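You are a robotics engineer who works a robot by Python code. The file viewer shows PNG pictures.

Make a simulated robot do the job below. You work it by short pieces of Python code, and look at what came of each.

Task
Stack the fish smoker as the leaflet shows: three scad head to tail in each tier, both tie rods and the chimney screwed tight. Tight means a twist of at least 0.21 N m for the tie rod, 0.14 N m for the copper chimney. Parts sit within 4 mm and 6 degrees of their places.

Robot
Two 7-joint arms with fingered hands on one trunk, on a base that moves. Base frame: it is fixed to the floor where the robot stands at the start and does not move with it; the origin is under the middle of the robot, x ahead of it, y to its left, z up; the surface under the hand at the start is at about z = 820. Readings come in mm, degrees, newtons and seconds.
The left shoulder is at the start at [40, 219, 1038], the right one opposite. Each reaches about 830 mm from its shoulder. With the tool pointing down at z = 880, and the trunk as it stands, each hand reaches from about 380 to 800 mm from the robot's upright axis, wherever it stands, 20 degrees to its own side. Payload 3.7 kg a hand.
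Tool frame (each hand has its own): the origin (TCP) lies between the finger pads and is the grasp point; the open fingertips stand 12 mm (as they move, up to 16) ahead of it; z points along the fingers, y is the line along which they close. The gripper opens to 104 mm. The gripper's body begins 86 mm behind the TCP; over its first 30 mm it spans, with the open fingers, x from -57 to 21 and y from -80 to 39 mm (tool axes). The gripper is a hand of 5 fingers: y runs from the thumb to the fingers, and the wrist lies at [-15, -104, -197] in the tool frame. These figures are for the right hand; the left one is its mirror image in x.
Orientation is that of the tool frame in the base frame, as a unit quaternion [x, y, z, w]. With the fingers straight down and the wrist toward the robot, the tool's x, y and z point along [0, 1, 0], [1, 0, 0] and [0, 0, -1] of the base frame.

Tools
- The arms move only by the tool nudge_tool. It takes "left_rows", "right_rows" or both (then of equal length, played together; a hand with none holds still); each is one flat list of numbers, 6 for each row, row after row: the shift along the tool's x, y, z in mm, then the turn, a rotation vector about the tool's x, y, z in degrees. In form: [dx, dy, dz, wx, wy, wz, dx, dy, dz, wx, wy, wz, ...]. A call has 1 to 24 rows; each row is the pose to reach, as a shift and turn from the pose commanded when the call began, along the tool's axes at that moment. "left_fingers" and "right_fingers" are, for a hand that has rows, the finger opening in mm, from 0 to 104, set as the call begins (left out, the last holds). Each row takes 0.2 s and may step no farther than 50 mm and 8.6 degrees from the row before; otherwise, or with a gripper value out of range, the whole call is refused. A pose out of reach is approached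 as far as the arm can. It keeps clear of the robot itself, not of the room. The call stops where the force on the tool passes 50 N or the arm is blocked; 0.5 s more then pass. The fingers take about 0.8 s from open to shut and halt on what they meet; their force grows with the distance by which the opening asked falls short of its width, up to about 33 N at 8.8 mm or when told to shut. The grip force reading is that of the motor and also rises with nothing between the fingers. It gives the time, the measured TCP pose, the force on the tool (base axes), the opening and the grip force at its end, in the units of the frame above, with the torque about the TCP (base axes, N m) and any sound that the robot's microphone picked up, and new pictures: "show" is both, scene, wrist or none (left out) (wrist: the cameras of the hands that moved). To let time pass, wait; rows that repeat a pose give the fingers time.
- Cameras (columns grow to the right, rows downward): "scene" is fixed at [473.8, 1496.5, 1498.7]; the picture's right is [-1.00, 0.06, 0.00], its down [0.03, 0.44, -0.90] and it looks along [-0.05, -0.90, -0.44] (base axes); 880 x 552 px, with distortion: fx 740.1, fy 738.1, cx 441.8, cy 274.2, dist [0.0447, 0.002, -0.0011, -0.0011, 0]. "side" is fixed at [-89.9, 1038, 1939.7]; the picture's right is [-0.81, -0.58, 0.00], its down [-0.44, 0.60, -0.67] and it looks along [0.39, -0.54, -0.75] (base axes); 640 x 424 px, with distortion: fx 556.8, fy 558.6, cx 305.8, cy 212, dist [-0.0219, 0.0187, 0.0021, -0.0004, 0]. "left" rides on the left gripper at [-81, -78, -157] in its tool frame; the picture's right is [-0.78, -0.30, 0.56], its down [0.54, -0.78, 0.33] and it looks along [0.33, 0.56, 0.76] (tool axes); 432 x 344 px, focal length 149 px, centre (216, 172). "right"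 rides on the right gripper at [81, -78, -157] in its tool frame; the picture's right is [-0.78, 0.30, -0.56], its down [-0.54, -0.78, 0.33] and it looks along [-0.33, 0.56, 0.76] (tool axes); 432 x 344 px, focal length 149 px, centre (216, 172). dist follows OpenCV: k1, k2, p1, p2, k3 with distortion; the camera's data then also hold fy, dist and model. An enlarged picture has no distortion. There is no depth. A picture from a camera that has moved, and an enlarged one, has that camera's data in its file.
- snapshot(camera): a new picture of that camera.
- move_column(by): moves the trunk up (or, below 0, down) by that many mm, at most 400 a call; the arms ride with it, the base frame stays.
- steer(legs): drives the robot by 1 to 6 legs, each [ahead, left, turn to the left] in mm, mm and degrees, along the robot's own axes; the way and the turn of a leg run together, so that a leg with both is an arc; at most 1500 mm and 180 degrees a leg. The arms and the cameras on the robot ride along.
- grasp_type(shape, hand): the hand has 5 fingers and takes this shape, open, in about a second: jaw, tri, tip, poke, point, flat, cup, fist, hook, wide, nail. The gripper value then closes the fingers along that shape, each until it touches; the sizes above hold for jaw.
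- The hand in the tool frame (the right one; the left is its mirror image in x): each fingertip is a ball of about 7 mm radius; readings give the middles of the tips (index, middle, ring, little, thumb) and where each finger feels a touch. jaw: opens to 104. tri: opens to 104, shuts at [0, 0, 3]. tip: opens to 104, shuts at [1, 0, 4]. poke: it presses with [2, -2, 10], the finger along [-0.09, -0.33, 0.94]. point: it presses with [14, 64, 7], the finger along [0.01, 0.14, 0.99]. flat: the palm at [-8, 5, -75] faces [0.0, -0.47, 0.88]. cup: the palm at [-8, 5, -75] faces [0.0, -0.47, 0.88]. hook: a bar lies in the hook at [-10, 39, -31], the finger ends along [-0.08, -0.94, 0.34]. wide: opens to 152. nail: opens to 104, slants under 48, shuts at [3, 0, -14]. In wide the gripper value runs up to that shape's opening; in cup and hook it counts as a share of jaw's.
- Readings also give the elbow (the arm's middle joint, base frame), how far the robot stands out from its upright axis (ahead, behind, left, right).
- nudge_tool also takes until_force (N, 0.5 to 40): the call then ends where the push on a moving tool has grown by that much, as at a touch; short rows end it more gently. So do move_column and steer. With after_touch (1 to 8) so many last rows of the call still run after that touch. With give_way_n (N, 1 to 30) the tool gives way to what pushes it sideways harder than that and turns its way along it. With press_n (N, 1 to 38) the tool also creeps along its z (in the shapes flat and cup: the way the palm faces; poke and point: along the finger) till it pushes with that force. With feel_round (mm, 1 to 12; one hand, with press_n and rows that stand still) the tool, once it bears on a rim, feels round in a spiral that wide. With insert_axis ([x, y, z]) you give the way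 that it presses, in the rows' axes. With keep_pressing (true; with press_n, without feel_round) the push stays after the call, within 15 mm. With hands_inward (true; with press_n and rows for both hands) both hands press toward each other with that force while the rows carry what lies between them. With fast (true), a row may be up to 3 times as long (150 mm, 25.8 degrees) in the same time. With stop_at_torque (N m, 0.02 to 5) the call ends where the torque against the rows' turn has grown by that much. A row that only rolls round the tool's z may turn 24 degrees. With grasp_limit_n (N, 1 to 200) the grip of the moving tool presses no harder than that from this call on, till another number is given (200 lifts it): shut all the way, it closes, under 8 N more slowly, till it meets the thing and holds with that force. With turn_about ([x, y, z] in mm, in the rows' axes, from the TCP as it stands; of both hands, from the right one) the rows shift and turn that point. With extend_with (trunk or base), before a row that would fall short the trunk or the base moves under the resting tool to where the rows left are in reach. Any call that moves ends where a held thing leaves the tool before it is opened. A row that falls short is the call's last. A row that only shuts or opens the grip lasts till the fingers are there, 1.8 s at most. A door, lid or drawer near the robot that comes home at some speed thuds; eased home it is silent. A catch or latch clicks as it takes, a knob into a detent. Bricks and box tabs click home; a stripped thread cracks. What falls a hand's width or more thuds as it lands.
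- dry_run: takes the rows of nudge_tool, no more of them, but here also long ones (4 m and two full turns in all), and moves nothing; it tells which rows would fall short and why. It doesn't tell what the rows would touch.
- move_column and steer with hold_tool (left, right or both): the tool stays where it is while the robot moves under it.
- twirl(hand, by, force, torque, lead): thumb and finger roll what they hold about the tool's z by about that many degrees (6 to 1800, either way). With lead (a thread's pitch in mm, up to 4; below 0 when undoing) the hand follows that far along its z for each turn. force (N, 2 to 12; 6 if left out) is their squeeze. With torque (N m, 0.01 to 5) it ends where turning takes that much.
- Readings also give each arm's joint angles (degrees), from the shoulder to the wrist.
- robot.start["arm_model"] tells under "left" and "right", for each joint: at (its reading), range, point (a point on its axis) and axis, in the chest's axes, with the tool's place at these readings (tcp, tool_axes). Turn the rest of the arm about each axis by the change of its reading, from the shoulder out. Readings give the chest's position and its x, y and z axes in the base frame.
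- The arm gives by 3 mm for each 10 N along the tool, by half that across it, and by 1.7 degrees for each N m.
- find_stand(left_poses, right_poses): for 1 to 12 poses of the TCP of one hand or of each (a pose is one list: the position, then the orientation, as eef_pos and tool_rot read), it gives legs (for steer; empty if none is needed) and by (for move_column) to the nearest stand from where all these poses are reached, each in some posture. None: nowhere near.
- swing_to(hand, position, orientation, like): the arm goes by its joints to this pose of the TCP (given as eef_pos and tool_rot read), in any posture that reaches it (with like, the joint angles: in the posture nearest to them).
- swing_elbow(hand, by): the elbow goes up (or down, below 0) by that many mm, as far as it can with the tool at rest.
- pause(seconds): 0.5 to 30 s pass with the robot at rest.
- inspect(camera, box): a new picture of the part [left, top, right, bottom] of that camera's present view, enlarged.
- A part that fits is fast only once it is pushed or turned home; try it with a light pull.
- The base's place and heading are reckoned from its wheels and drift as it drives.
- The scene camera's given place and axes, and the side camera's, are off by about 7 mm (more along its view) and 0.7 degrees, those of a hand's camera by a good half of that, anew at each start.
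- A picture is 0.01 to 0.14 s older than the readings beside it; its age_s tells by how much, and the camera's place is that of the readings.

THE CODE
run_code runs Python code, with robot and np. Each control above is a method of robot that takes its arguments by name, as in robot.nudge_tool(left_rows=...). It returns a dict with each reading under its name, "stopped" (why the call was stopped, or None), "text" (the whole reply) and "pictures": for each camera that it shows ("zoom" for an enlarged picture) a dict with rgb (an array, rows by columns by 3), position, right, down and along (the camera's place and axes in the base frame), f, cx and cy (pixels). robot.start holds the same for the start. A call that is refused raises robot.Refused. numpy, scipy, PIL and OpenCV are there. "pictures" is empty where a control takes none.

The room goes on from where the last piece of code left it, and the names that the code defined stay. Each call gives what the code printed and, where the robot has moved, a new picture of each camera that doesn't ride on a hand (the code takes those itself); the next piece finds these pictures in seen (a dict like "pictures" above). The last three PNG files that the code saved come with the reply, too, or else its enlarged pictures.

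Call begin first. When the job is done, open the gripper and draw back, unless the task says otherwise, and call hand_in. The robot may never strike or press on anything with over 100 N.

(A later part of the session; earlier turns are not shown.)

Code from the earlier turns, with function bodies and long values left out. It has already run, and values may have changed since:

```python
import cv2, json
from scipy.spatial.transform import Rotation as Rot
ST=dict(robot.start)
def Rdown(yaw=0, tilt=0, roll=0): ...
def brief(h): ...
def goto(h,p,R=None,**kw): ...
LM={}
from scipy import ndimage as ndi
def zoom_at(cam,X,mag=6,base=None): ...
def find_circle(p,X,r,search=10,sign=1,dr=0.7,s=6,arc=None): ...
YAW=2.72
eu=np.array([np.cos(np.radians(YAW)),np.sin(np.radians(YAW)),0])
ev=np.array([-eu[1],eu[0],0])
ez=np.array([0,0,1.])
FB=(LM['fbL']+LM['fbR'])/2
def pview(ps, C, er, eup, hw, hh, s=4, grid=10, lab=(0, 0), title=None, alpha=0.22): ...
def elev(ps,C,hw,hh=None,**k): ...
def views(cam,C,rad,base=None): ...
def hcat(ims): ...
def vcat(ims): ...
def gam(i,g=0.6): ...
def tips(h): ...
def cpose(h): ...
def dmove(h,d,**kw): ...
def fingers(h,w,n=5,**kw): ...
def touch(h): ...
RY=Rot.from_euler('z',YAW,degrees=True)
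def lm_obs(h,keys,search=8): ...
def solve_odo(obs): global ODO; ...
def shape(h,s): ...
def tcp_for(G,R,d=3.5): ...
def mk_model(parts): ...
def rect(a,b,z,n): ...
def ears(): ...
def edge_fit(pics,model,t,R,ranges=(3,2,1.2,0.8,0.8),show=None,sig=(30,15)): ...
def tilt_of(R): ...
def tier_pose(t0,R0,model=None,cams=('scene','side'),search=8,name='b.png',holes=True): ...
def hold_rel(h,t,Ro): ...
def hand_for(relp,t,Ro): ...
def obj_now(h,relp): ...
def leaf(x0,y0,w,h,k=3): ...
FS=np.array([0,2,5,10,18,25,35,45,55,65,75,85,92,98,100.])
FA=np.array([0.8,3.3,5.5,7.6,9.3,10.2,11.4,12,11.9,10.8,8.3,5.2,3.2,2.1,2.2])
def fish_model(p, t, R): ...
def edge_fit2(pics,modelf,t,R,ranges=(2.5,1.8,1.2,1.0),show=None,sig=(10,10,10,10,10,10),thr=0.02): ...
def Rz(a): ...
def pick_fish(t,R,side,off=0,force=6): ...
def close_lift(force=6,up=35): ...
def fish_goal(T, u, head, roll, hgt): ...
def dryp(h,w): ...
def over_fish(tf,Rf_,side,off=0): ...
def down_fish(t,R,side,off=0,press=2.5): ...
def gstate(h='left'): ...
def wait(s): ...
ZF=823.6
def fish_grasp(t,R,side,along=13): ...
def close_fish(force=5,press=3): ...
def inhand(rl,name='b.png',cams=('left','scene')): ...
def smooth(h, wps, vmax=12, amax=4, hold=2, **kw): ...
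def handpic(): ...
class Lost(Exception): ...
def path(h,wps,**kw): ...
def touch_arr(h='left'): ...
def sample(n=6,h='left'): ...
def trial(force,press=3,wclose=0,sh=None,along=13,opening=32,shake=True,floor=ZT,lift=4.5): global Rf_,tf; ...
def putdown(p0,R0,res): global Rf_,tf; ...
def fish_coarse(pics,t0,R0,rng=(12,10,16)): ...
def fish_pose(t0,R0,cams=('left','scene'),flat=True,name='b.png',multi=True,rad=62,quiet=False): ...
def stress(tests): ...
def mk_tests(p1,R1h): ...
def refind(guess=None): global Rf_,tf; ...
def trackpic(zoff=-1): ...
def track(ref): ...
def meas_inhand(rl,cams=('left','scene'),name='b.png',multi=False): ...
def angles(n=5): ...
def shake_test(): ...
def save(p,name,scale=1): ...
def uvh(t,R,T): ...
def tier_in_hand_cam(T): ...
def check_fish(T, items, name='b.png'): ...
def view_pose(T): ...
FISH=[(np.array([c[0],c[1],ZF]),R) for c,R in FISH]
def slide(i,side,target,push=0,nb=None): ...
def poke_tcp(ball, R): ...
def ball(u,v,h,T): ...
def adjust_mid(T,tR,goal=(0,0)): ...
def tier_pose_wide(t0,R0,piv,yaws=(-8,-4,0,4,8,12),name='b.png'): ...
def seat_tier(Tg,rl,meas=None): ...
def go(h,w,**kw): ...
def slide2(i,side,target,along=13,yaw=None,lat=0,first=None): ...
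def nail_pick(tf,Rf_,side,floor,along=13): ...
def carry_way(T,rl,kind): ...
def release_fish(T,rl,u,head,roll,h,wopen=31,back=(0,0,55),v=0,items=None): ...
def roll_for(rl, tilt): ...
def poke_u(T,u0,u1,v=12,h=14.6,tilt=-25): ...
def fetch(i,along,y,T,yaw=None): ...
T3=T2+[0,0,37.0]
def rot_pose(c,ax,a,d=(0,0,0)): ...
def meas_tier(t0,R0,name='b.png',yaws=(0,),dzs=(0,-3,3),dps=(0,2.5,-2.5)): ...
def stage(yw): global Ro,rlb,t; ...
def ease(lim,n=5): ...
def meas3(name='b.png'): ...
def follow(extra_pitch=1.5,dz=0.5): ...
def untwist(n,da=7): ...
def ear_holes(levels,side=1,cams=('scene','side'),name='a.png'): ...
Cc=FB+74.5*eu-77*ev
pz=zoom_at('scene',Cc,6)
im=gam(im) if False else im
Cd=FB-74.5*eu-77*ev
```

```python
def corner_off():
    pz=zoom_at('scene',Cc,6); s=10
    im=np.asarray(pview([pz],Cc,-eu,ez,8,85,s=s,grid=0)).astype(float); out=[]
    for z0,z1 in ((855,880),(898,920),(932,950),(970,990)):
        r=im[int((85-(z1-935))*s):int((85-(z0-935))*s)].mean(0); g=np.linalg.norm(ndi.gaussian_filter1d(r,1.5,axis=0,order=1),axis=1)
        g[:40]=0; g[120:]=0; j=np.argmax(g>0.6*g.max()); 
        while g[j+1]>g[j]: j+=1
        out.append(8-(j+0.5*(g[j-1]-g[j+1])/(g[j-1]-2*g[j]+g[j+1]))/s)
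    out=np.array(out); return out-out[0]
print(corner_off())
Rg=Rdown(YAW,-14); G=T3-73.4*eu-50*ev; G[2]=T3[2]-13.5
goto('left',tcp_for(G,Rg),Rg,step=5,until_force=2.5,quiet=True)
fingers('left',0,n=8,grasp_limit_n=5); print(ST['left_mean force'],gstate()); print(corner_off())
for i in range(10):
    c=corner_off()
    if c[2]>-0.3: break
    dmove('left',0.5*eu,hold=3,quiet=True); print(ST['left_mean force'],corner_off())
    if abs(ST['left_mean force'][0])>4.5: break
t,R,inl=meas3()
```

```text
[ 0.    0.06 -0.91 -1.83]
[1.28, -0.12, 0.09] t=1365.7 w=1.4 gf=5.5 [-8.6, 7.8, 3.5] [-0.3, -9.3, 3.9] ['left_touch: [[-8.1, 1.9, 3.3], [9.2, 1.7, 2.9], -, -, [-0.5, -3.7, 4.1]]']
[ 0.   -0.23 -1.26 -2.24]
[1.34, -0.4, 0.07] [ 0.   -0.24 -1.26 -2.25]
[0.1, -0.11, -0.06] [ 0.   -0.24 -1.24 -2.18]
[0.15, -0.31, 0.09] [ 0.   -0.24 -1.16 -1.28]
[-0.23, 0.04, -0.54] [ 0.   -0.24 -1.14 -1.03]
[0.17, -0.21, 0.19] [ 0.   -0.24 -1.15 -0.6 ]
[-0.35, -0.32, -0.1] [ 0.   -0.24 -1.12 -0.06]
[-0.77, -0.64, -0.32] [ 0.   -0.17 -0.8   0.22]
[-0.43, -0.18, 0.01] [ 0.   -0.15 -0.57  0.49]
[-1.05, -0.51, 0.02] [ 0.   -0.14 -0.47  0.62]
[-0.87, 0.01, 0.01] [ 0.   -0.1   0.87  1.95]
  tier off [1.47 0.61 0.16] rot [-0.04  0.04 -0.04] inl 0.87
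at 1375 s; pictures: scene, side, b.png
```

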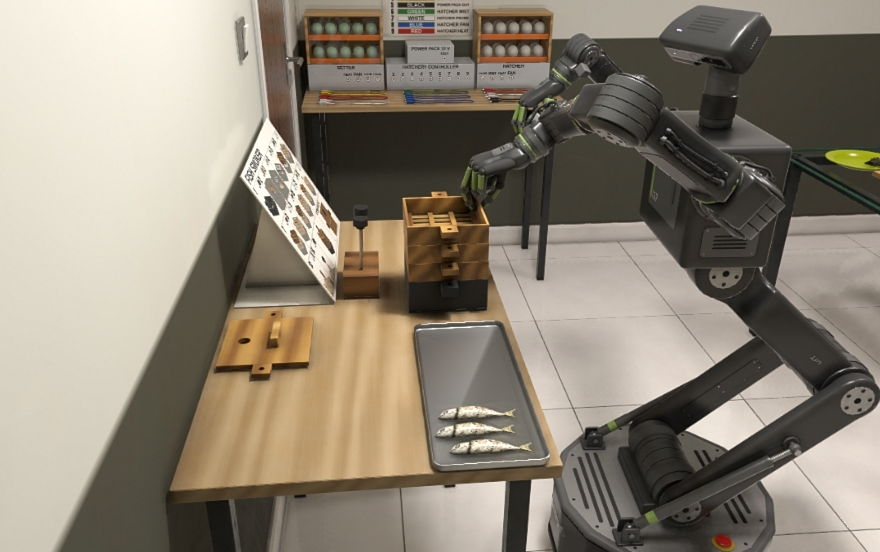

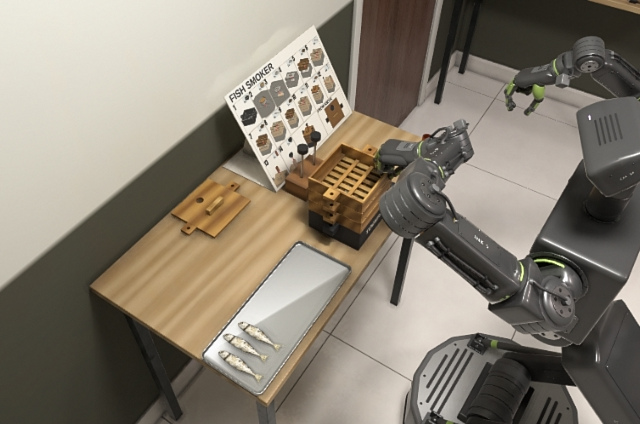

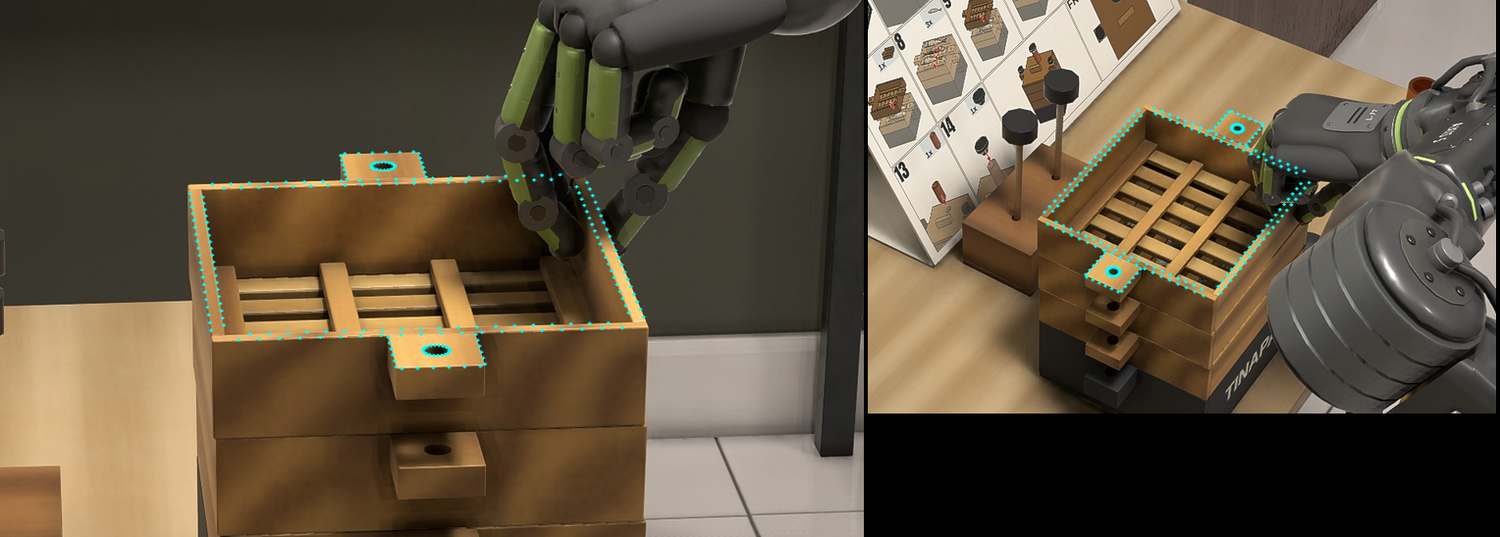

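```python
def left_off():
    p=views('scene',FB+92*ev+[0,0,55],60)[1]; out=[]
    for z in (890.64,927.65,964.65,1001.65):
        X=FB+92*ev; X[2]=z; Y,rr_,sc,vis=find_circle(p,X,4.4,3.5,1,0.3,s=8); out.append(RY.inv().apply(Y-X)[:2])
    out=np.array(out); out-=out[0]; return 'Lu %s Lv %s'%(out[1:,0].round(1),out[1:,1].round(1))
print(left_off())
for i in range(14):
    c=corner_off()
    if c[2]<0.35: break
    dmove('left',-0.4*eu,hold=3,quiet=True); print(ST['left_mean force'],corner_off(),left_off())
for i in range(8):
    c=corner_off()
    if c[3]>-0.35: break
    dmove('left',0.3*eu,hold=3,quiet=True); print(ST['left_mean force'],corner_off(),left_off())
```

```text
Lu [-0.2  0.7  1.8] Lv [0.3 0.3 0.8]
[-0.09, 0.38, 0.06] [ 0.   -0.1   0.87  1.73] Lu [-0.2  0.8  1.8] Lv [0.3 0.4 0.9]
[0.2, 0.49, 0.02] [ 0.   -0.1   0.87  1.72] Lu [-0.2  0.7  1.8] Lv [0.3 0.4 1. ]
[0.21, 0.31, -0.07] [ 0.   -0.1   0.86  1.23] Lu [-0.2  0.7  1.3] Lv [0.3 0.4 0.8]
[0.14, 0.1, 0.02] [ 0.   -0.11  0.86  0.83] Lu [-0.2  0.8  1.2] Lv [0.3 0.4 0.9]
[0.18, 0.18, -0.02] [ 0.   -0.11  0.86  0.78] Lu [-0.2  0.7  1.2] Lv [0.3 0.4 0.9]
[0.16, 0.0, 0.32] [ 0.   -0.1   0.86  0.06] Lu [-0.2  0.8  1. ] Lv [0.3 0.4 0.9]
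[0.66, -0.27, 0.29] [ 0.   -0.11  0.85 -0.07] Lu [-0.2  0.8  0. ] Lv [ 0.3  0.4 -0.1]
[0.51, -0.2, -0.19] [ 0.   -0.99 -0.79 -1.69] Lu [-0.5  0.4 -0.5] Lv [ 0.   0.2 -0.3]
[0.23, 0.27, 0.23] [ 0.   -0.94 -0.66 -1.31] Lu [-0.5  0.5 -0.3] Lv [ 0.1  0.3 -0.3]
[-0.19, 0.01, 0.12] [ 0.   -0.94 -0.56 -0.74] Lu [-0.5  0.5 -0. ] Lv [ 0.   0.2 -0.2]
[0.18, -0.09, 0.19] [ 0.   -0.99 -0.65 -0.81] Lu [-0.6  0.5 -0.1] Lv [ 0.1  0.3 -0.3]
[0.02, -0.04, 0.14] [ 0.   -0.92 -0.44 -0.37] Lu [-0.7  0.5  0.6] Lv [0.1 0.2 0.5]
[-0.09, 0.14, 0.28] [ 0.   -0.95 -0.45 -0.33] Lu [-0.7  0.4  0.6] Lv [0.1 0.3 0.5]
at 1387 s; pictures: scene, side, 2330_zoom.png, 2332_zoom.png, 2334_zoom.png
```

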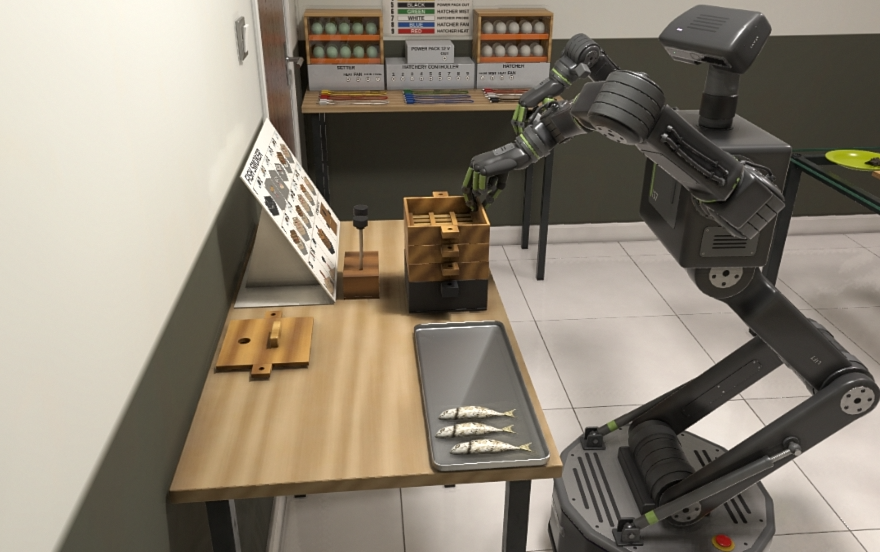

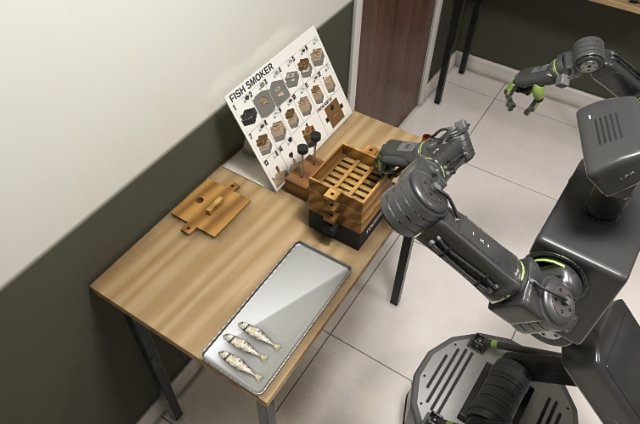

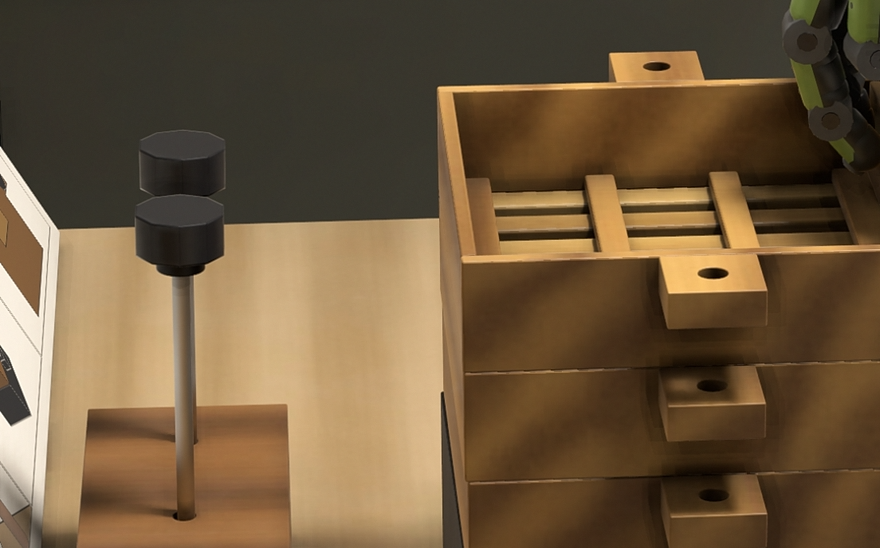

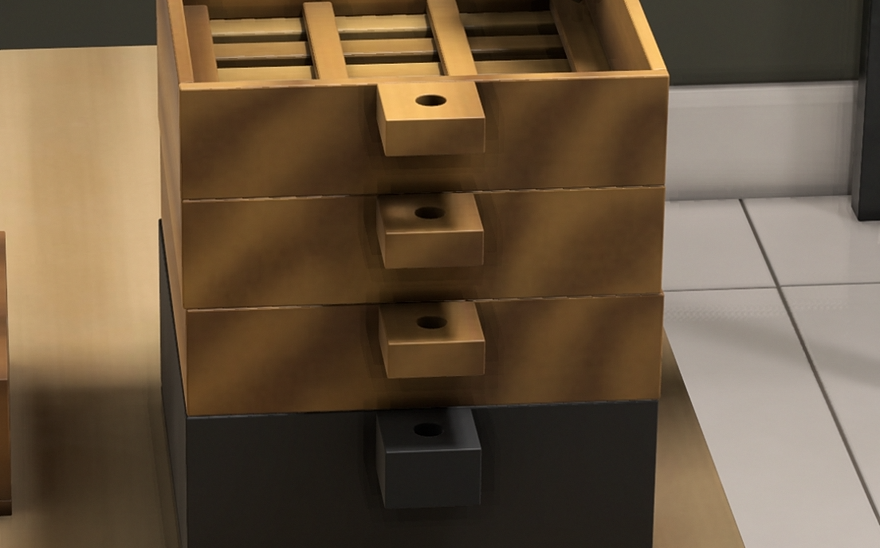

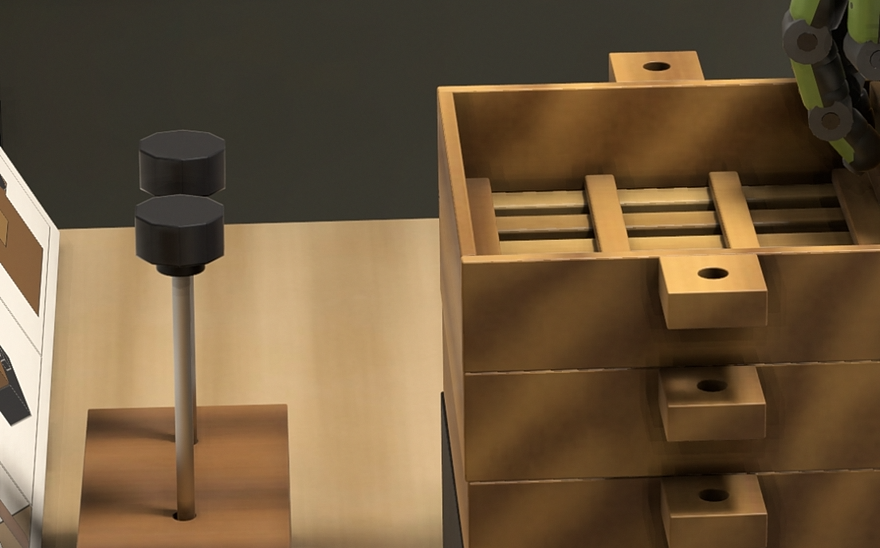

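```python
fingers('left',20,n=7); p0,R0=cpose('left')
goto('left',p0+[0,0,20],R0,step=5,until_force=3,quiet=True); goto('left',p0+[2,0,45],R0,step=10,until_force=3,quiet=True)
print(corner_off(),left_off())
t,R,inl=meas3(None); T3n=t.copy()
go('left',[(np.array([400,220,1066.]),Rdown(YAW,-8)),view_pose(T3)],vmax=22,amax=6)
LM['tL']=t+R.apply([0,92,0]); LM['tR']=t+R.apply([0,-92,0])
o,i=lm_obs('left',['tL','tR','lL','lR','lC','chim']); print([x[1] for x in i]); solve_odo(o)
T3=T3n; print(T3)
pic,tt,RR,inl=tier_in_hand_cam(T3); print(tt-T3,inl)
```

```text
[ 0.   -0.99 -0.51 -0.47] Lu [-0.8  0.3  0.5] Lv [0.  0.1 0.4]
  tier off [-0.46 -0.09  0.09] rot [-0.07  0.   -0.44] inl 0.91
left p=[ 447.2   272.22 1070.3 ] yaw=2.9 z=[0.006, -0.003, -1.0] F=[-0.4, -1.0, 0.1] T=[0.01, 0.01, 0.0] w=21.2 gf=0.1 q=[124, 30, -107, 79, 90, -73, 52]
['tL 0.94', 'tR 0.85', 'lL 0.21', 'lR 0.88', 'lC 0.83']
ODO [-3.62  3.92 -0.04 -0.  ] rms 0.2684144649040432 ['tL', 'tR', 'lR', 'lC']
[ 391.99  183.79 1001.74]
[ 0.15  0.07 -0.46] 0.6949152542372882
at 1395 s; pictures: scene, side, 2353_zoom.png, 2354_zoom.png, 2356_zoom.png
```

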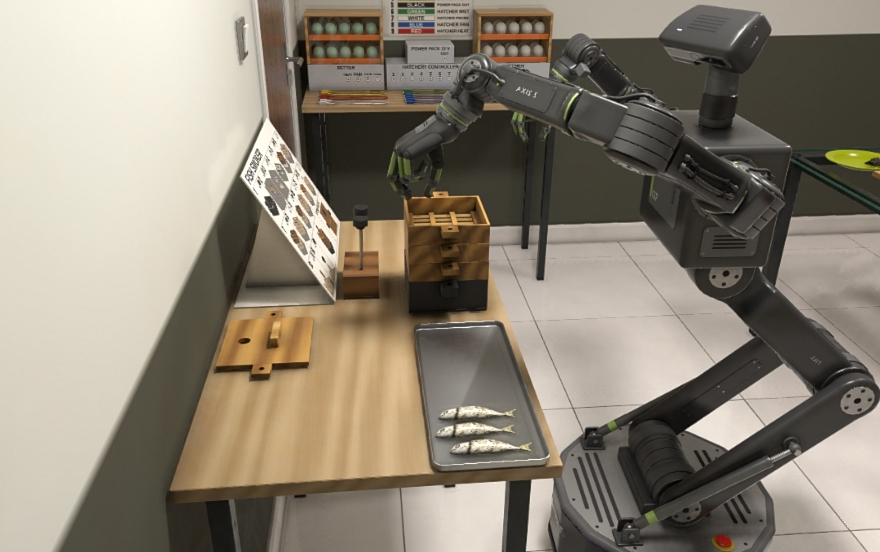

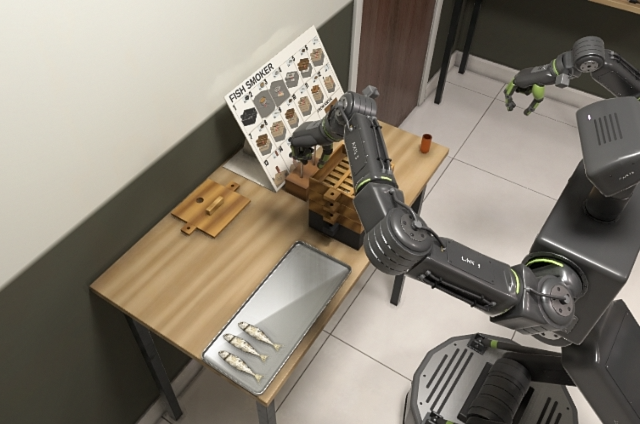

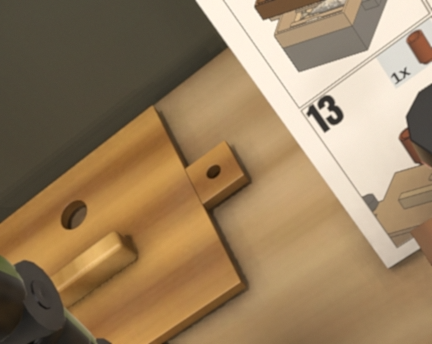

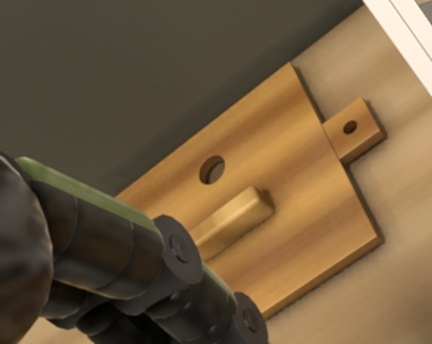

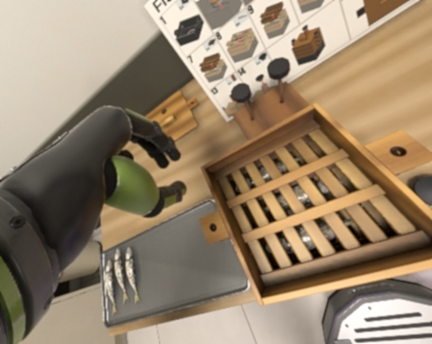

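```python
for i in range(6,9): FISH[i]=fish_pose(*FISH[i],cams=('scene','side'),name=None,multi=False)
def fetch(i,along,y,T,yaw=None):
    tf=FISH[i][0]
    go('left',[(np.array([440,400,T[2]+55]),Rdown(-35)),(np.array([390,500,950.]),Rdown(-70)),(np.array([370,tf[1]-10,905.]),Rdown(-82))],vmax=28,amax=7,quiet=True)
    shape('left','tip'); fingers('left',2*np.interp(60-along,FS,FA)+5)
    slide2(i,-1,(364,y,ZF),along=along,yaw=yaw,first=np.array([1,-10,0.]))
fetch(6,-10,510,T3)
shape('left','nail'); fingers('left',33)
a,rl=nail_pick(*FISH[6],-1,ZF); shake_test(); rl=meas_inhand(rl)
w=carry_way(T3,rl,'near'); print(dryp('left',w+[hand_for(rl,*fish_goal(T3,-35.5,1,30,22))]))
```

```text
fish [363.38 591.03 823.6 ] yaw,pitch,roll [ 2.55 -0.   -0.  ] inl 0.82
fish [370.97 631.1  823.6 ] yaw,pitch,roll [ 5.56 -0.   -0.  ] inl 0.84
fish [351.92 670.67 823.6 ] yaw,pitch,roll [ 2.76  0.   -0.  ] inl 0.86
fish [364.89 591.23 823.6 ] yaw,pitch,roll [ 3.48 -0.   -0.  ] inl 0.71
  > stopped in row 11 (left hand): the force on the tool changed by as much as was asked; the commanded pose now lies on the row's line, as far along as the tool got
STOPPED: stopped in row 11 (left hand): the force on the tool changed by as much as was asked; the commanded pose now lies on the row's line, as far along as the tool got
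down [354.62 589.6  835.26] t=1409.7 w=23.2 gf=5.0 [-0.2, 15.1, 3.0] [0.4, -16.3, 2.0] ['left_touch: [[1.4, 10.6, 6.0], -, -, -, [2.5, -10.6, 3.3]]']
t=1411.7 w=20.3 gf=2.9 [0.2, 14.7, 3.0] [0.1, -16.5, 2.4] ['left_touch: [[1.3, 10.4, 6.0], -, -, -, [1.8, -9.6, 4.7]]']
fish [364.79 509.13 823.6 ] yaw,pitch,roll [ 3.81 -0.    0.  ] inl 0.67
fish [364.99 509.6  823.6 ] yaw,pitch,roll [ 3.92 -0.    0.  ] inl 0.81
  > stopped in row 11 (left hand): the force on the tool changed by as much as was asked; the commanded pose now lies on the row's line, as far along as the tool got
STOPPED: stopped in row 11 (left hand): the force on the tool changed by as much as was asked; the commanded pose now lies on the row's line, as far along as the tool got
[381.81 510.2  817.86] t=1428.7 w=33.4 gf=0.0 [-2.0, 24.1, -13.4] [-2.4, -24.8, -14.5] ['left_touch: [[-6.2, 20.4, -5.4], -, -, -, -]']
[378.61 509.6  816.26] t=1431.2 w=20.4 gf=4.6 [-3.1, 16.0, -14.1] [-2.7, -18.3, -14.8] ['left_touch: [[-3.8, 12.4, -12.0], -, -, -, [-2.0, -13.8, -14.8]]']
contact angles [19.44 -0.92] span 24.04 w 20.0 gf 4.8
contact angles [25.25  6.34] span 24.525000000000002 w 18.8 gf 5.1
fish [365.42 510.78 827.77] yaw,pitch,roll [ 1.47 -1.1   1.7 ] inl 0.68
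 in hand [-13.71  -2.09  -6.03] [ 1.81 -1.41 -2.4 ]
every row is in reach
at 1438 s; pictures: scene, side, c.png, b.png
```

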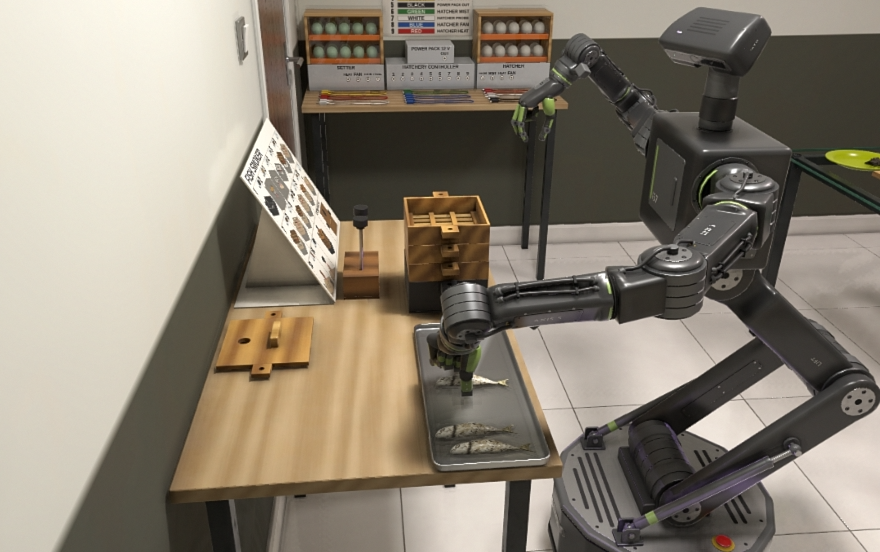

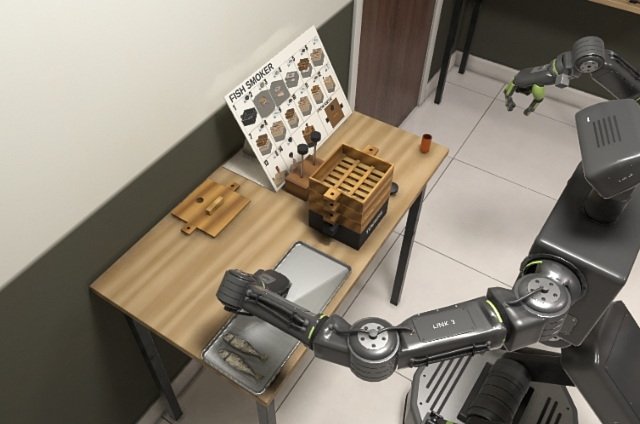

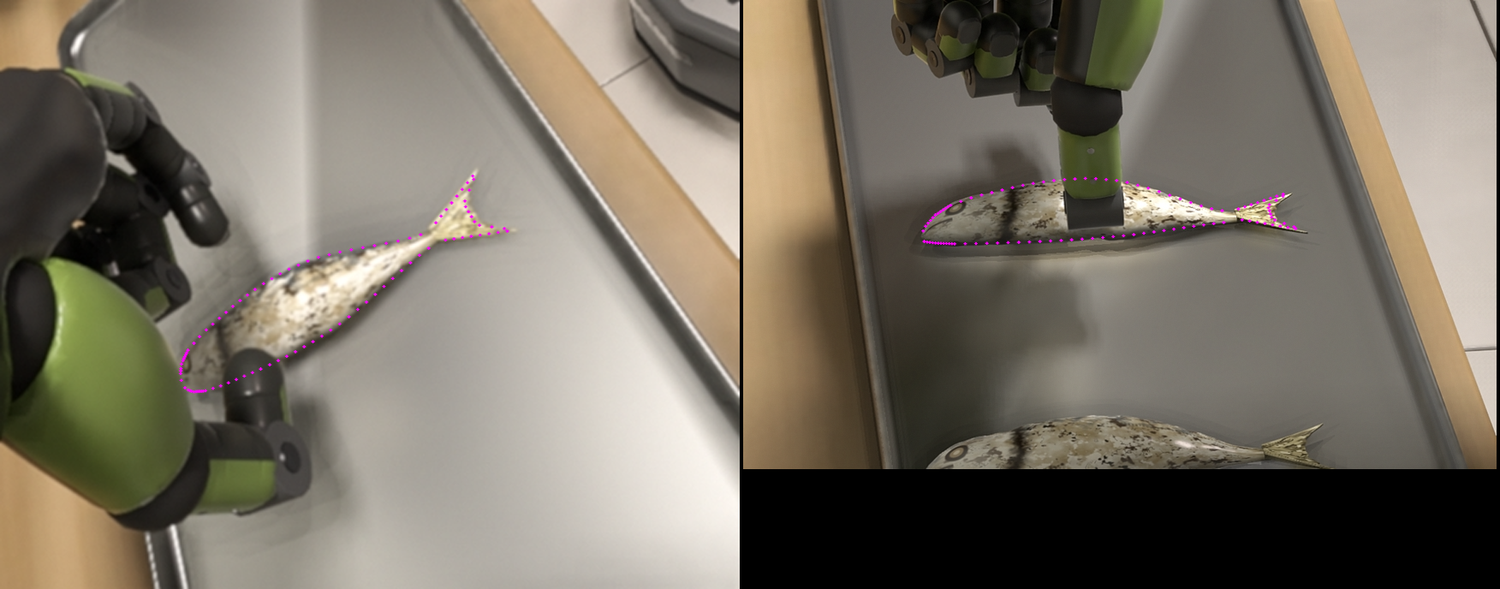

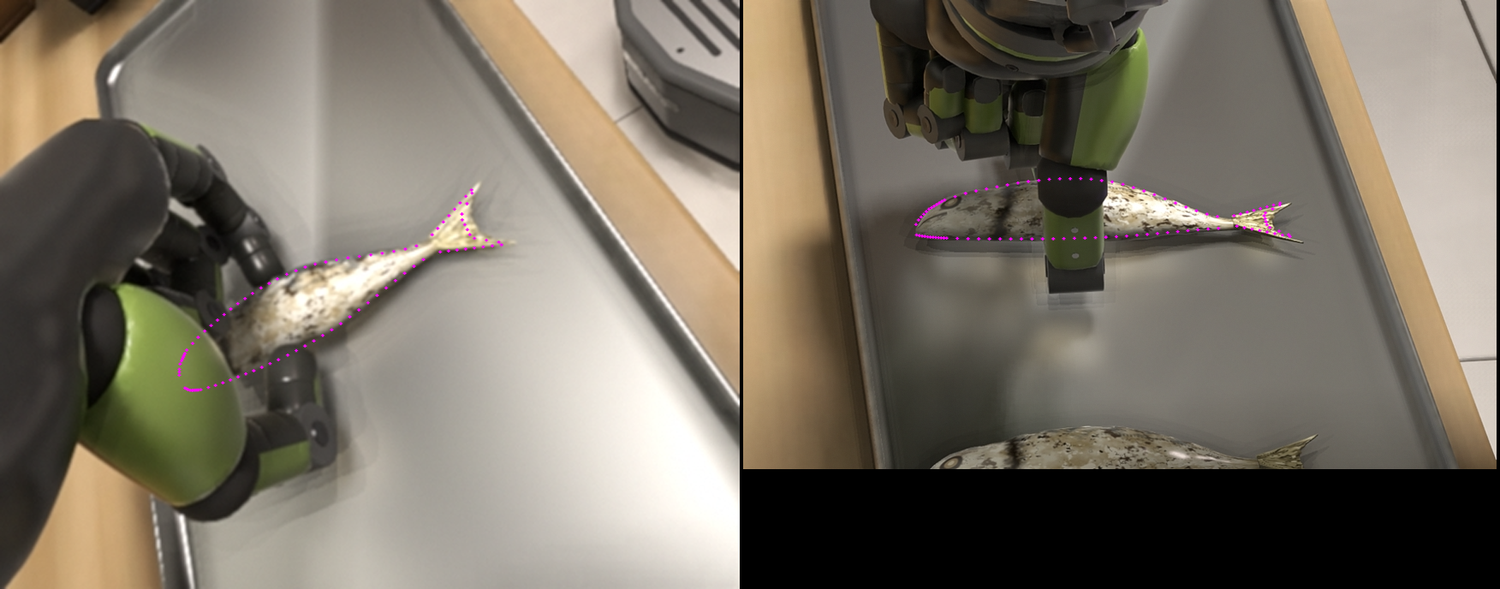

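```python
rl=(np.array([-15.0,-0.8,-6.2]),rl[1]); w=carry_way(T3,rl,'near')
go('left',w,vmax=16,amax=4); print(gstate())
rl=meas_inhand(rl,cams=('left','scene'),name='c.png'); print(uvh(*obj_now('left',rl),T3))
def roll_for(rl,tilt,T,head=1):
    r0=np.degrees(np.arcsin(-hand_for(rl,*fish_goal(T,0,head,tilt,30))[1].as_matrix()[:,2]@eu)); return tilt+(tilt-r0)
rr=roll_for(rl,29.5,T3); print(rr); assert abs(rr-29.5)<9
goto('left',*hand_for(rl,*fish_goal(T3,-35.5,1,rr,50)),step=4,astep=2,quiet=True)
o=release_fish(T3,rl,-35.5,1,rr,25,back=(6,0,55))
```

```text
left p=[ 352.59  197.   1000.06] yaw=5.8 z=[-0.47, -0.04, -0.882] F=[-0.7, 0.5, 0.0] T=[0.01, 0.04, -0.01] w=19.4 gf=4.5 q=[120, 20, -108, 76, 111, -87, 57]
t=1449.5 w=19.4 gf=4.5 [-3.2, 15.4, -13.9] [-2.7, -18.3, -14.8] ['left_touch: [[-2.9, 11.5, -11.8], -, -, -, [-1.7, -12.8, -14.4]]']
fish [ 356.04  178.43 1007.3 ] yaw,pitch,roll [93.83 -0.29 28.99] inl 0.71
 in hand [-18.73   0.14  -5.48] [ 0.8  -1.   -1.39]
u -32.0 v -3.6 h 49.9 yaw 1.1 pitch -0.3 roll 29.0
30.312447266770203
u -35.7 v 0.0 h 25.1 yaw -0.1 pitch -0.0 roll 30.3 t=1454.0 w=19.4 gf=5.0 [-3.2, 15.4, -13.9] [-2.7, -18.3, -14.8] ['left_touch: [[-2.9, 11.6, -12.2], -, -, -, [-2.3, -12.8, -13.7]]']
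left p=[347.29 200.3  978.16] yaw=4.1 z=[-0.493, -0.039, -0.869] F=[-0.6, -0.2, 0.6] T=[-0.03, 0.03, -0.04] w=30.9 gf=0.0 q=[118, 22, -108, 78, 110, -85, 57]
cam fix [-0.15  0.18 -0.15] inl 0.71
target u -42.0 : u -44.7 v 2.0 h 8.6 yaw -0.9 pitch -0.0 roll -0.0 inl 0.75
at 1461 s; pictures: scene, side, c.png, a.png, b.png
```

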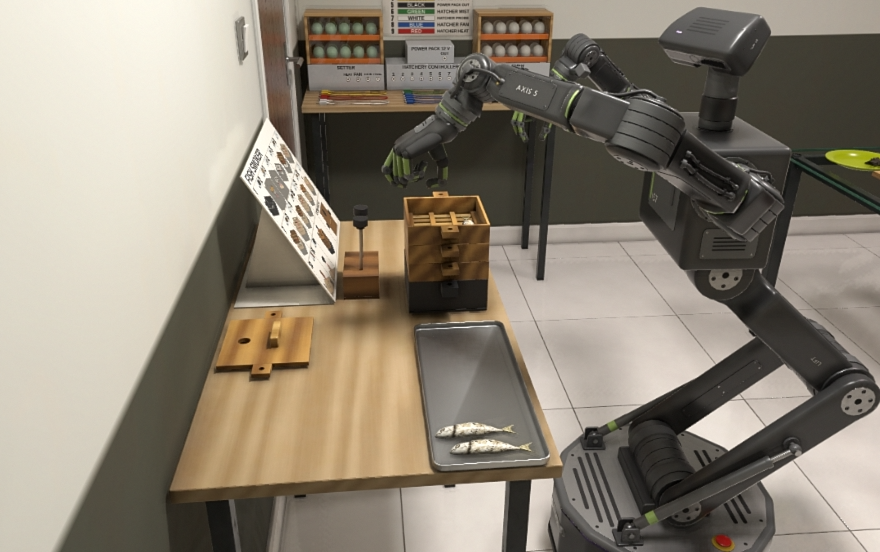

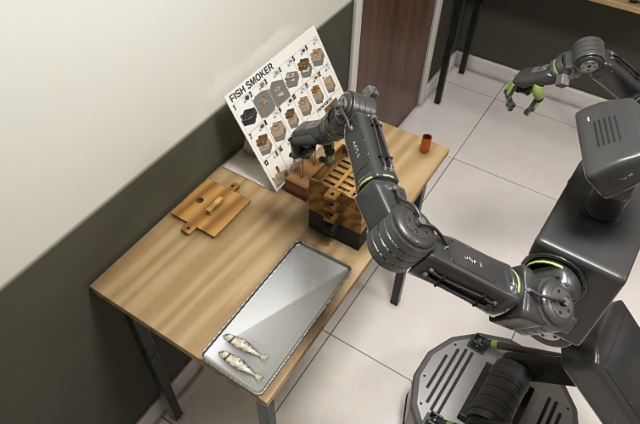

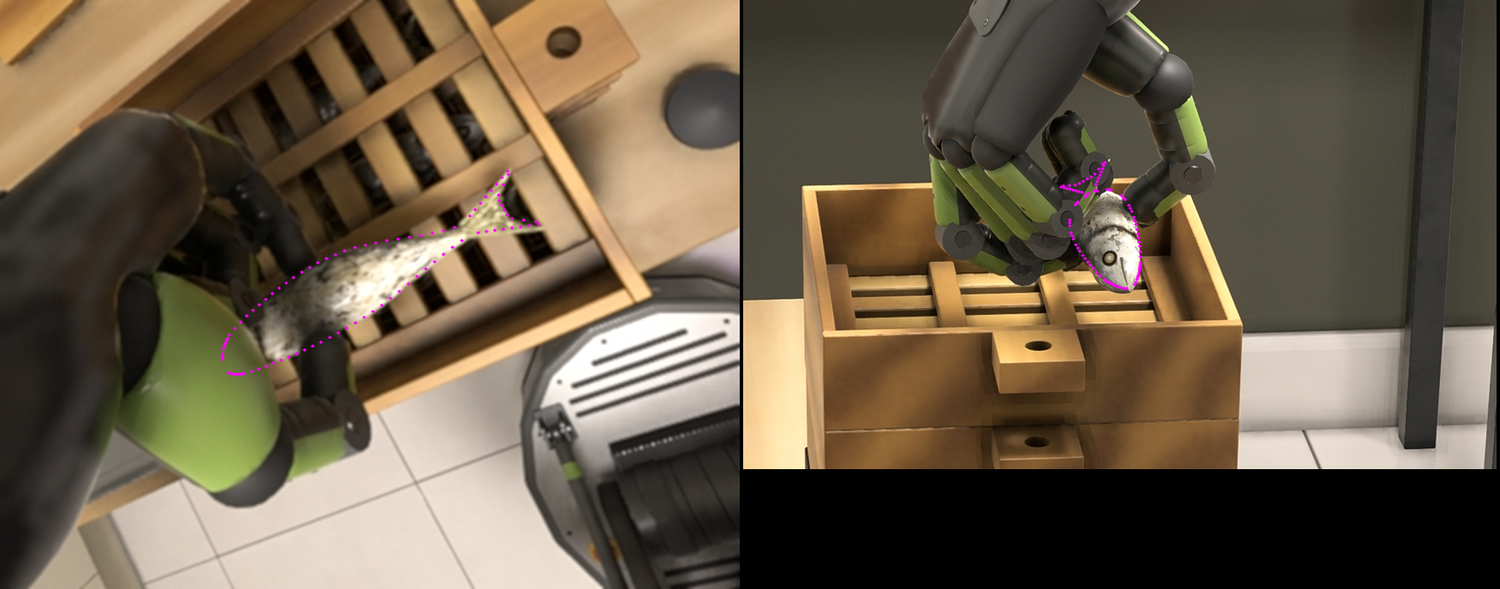

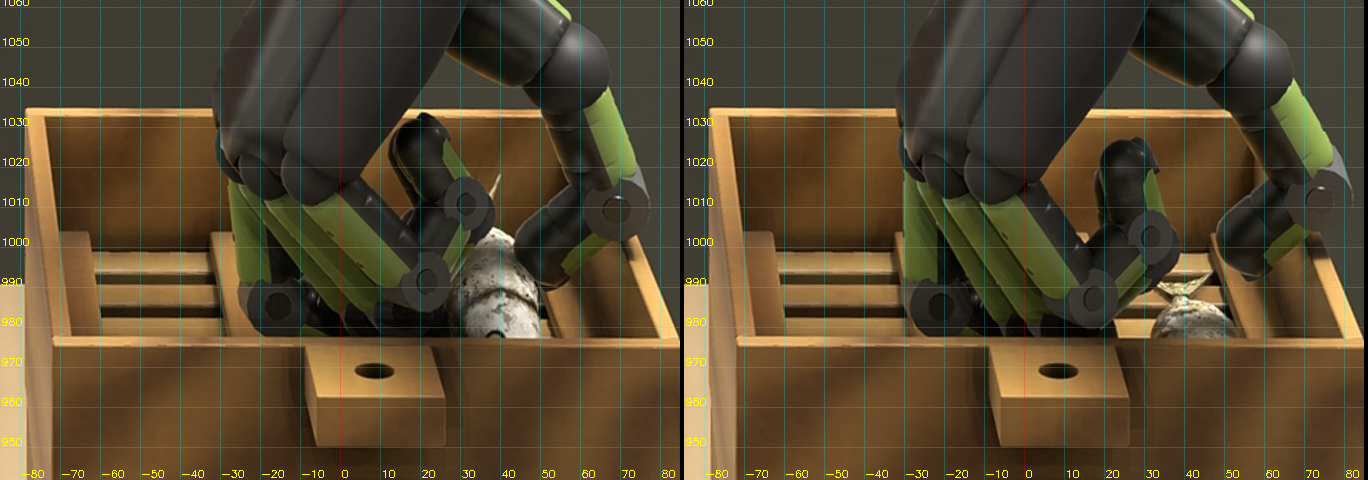

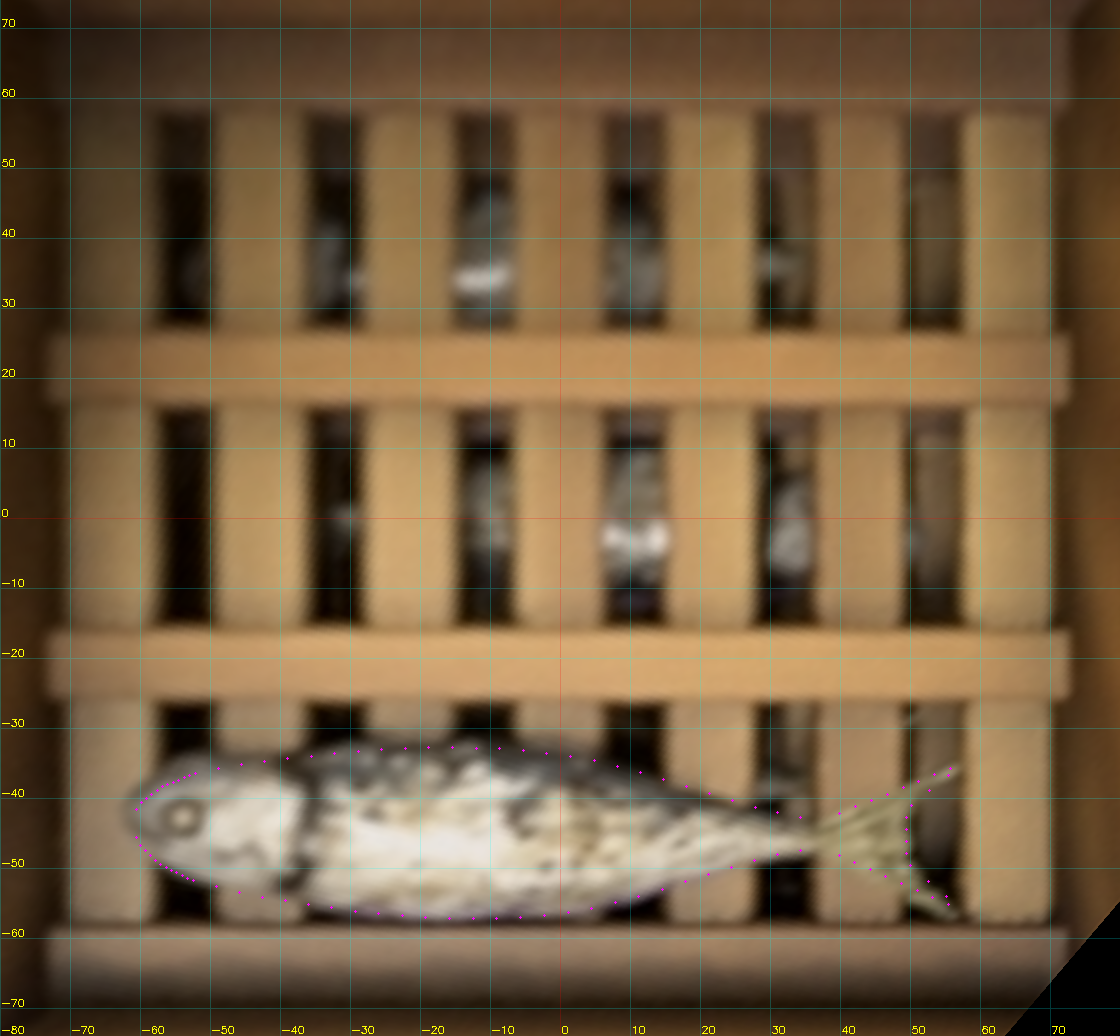

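```python
shape('left','poke'); fingers('left',0,n=3)
Rp=Rot.from_rotvec(ev*20,degrees=True)*Rdown(YAW-80,-25); tipc=np.array([-2.0,0.9,3.1])
P=lambda u,hh,v=14: ball(u,v,hh,T3)-Rp.apply(tipc)
print(dryp('left',[(P(-50,85),Rp),(P(-61,45),Rp),(P(-61,14),Rp)]))
go('left',[(P(-50,90),Rp),(P(-61,48),Rp)],vmax=18,amax=6)
C=T3+14*ev; print(RY.inv().apply(tips('left')-T3)+[0,0,36.8])
save(hcat([elev(views('scene',C,80),C+[-20,0,20],85,70,s=4),views('side',C+[-50,0,20],70)[1]['rgb']]),'a.png')
```

```text
every row is in reach
left p=[ 333.29  197.4  1014.66] yaw=-68.8 z=[-0.215, -0.427, -0.878] F=[0.8, 0.5, 0.1] T=[0.01, -0.05, 0.01] w=0.2 gf=0.1 q=[92, 45, -77, 86, 136, -63, -30]
[[-59.89  13.78  47.82]
 [-39.7   41.31  86.41]
 [-23.57  51.09  88.5 ]
 [-12.75  56.89  88.67]
 [-55.27  35.08  86.92]]
at 1468 s; pictures: scene, side, a.png
```

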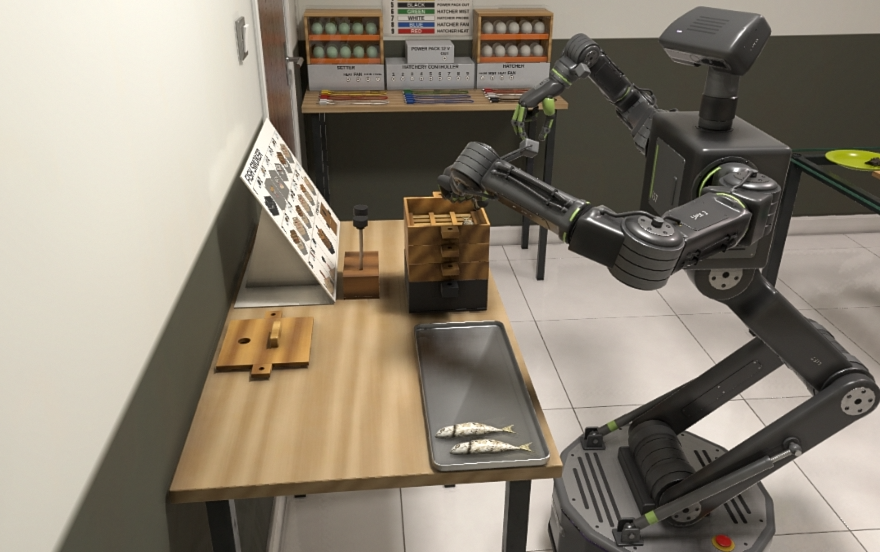

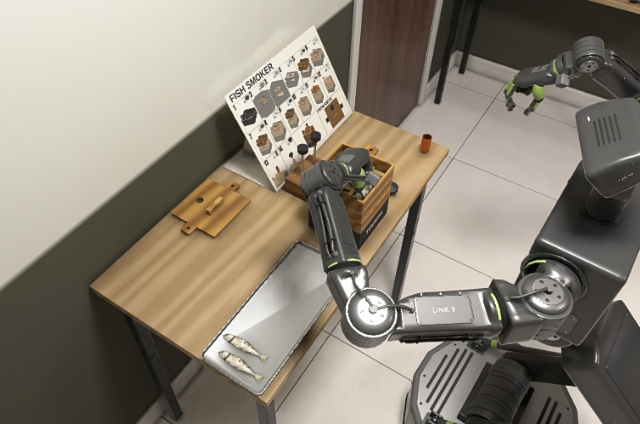

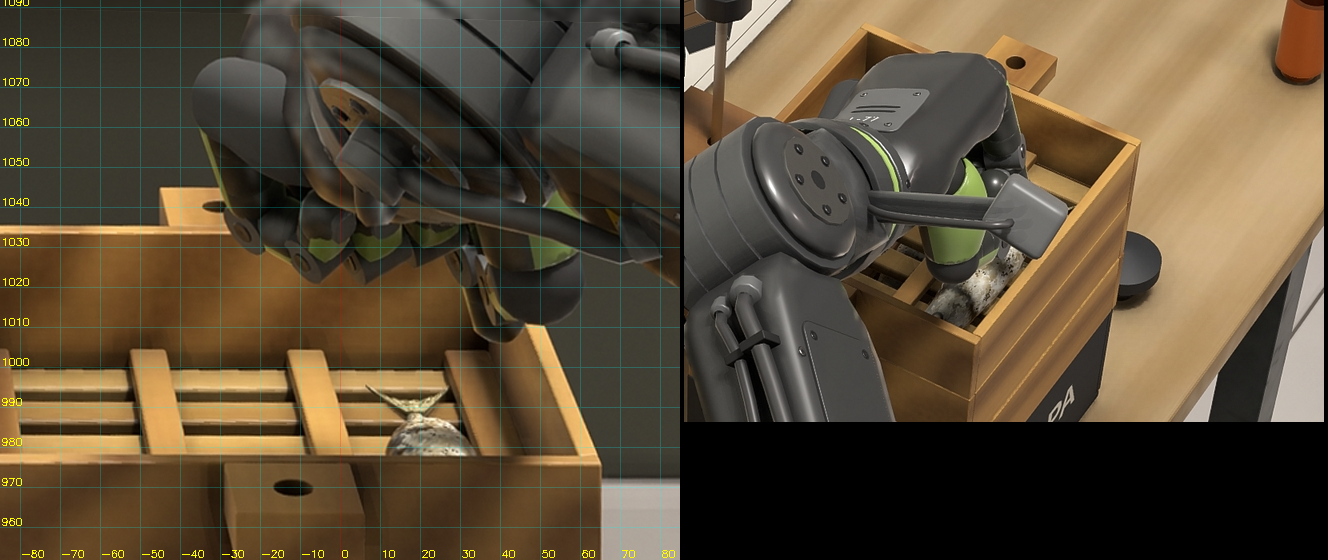

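```python
Rp=Rot.from_rotvec(ev*20,degrees=True)*Rdown(YAW-80,-17)
goto('left',P(-61,46,13),Rp,step=4,astep=3,quiet=True)
goto('left',P(-61,27,13),Rp,step=4,until_force=2.5,quiet=True)
r=goto('left',P(-61,14.8,13),Rp,step=1.5,until_force=2.2,quiet=True); print(RY.inv().apply(tips('left')[0]-T3)+[0,0,36.8],touch('left'))
if r['stopped']: dmove('left',[0,0,1],quiet=True)
p0,R0=cpose('left'); pe=P(-59.2,14.8,13); pe[2]=p0[2]; goto('left',pe,Rp,step=0.6,hold=2,quiet=True); print(RY.inv().apply(tips('left')[0]-T3)+[0,0,36.8])
dmove('left',[0,0,8],step=2,quiet=True); dmove('left',[4,0,55],step=10,quiet=True)
go('left',[view_pose(T3)],vmax=20,amax=6,quiet=True)
o=check_fish(T3,[(-42,1)])
```

```text
[-60.53  13.07  14.56] []
[-59.21  13.61  14.26]
cam fix [0.12 0.16 0.52] inl 0.61
target u -42 : u -43.5 v 2.1 h 8.6 yaw -0.6 pitch -0.0 roll 0.0 inl 0.72
at 1481 s; pictures: scene, side, b.png
```

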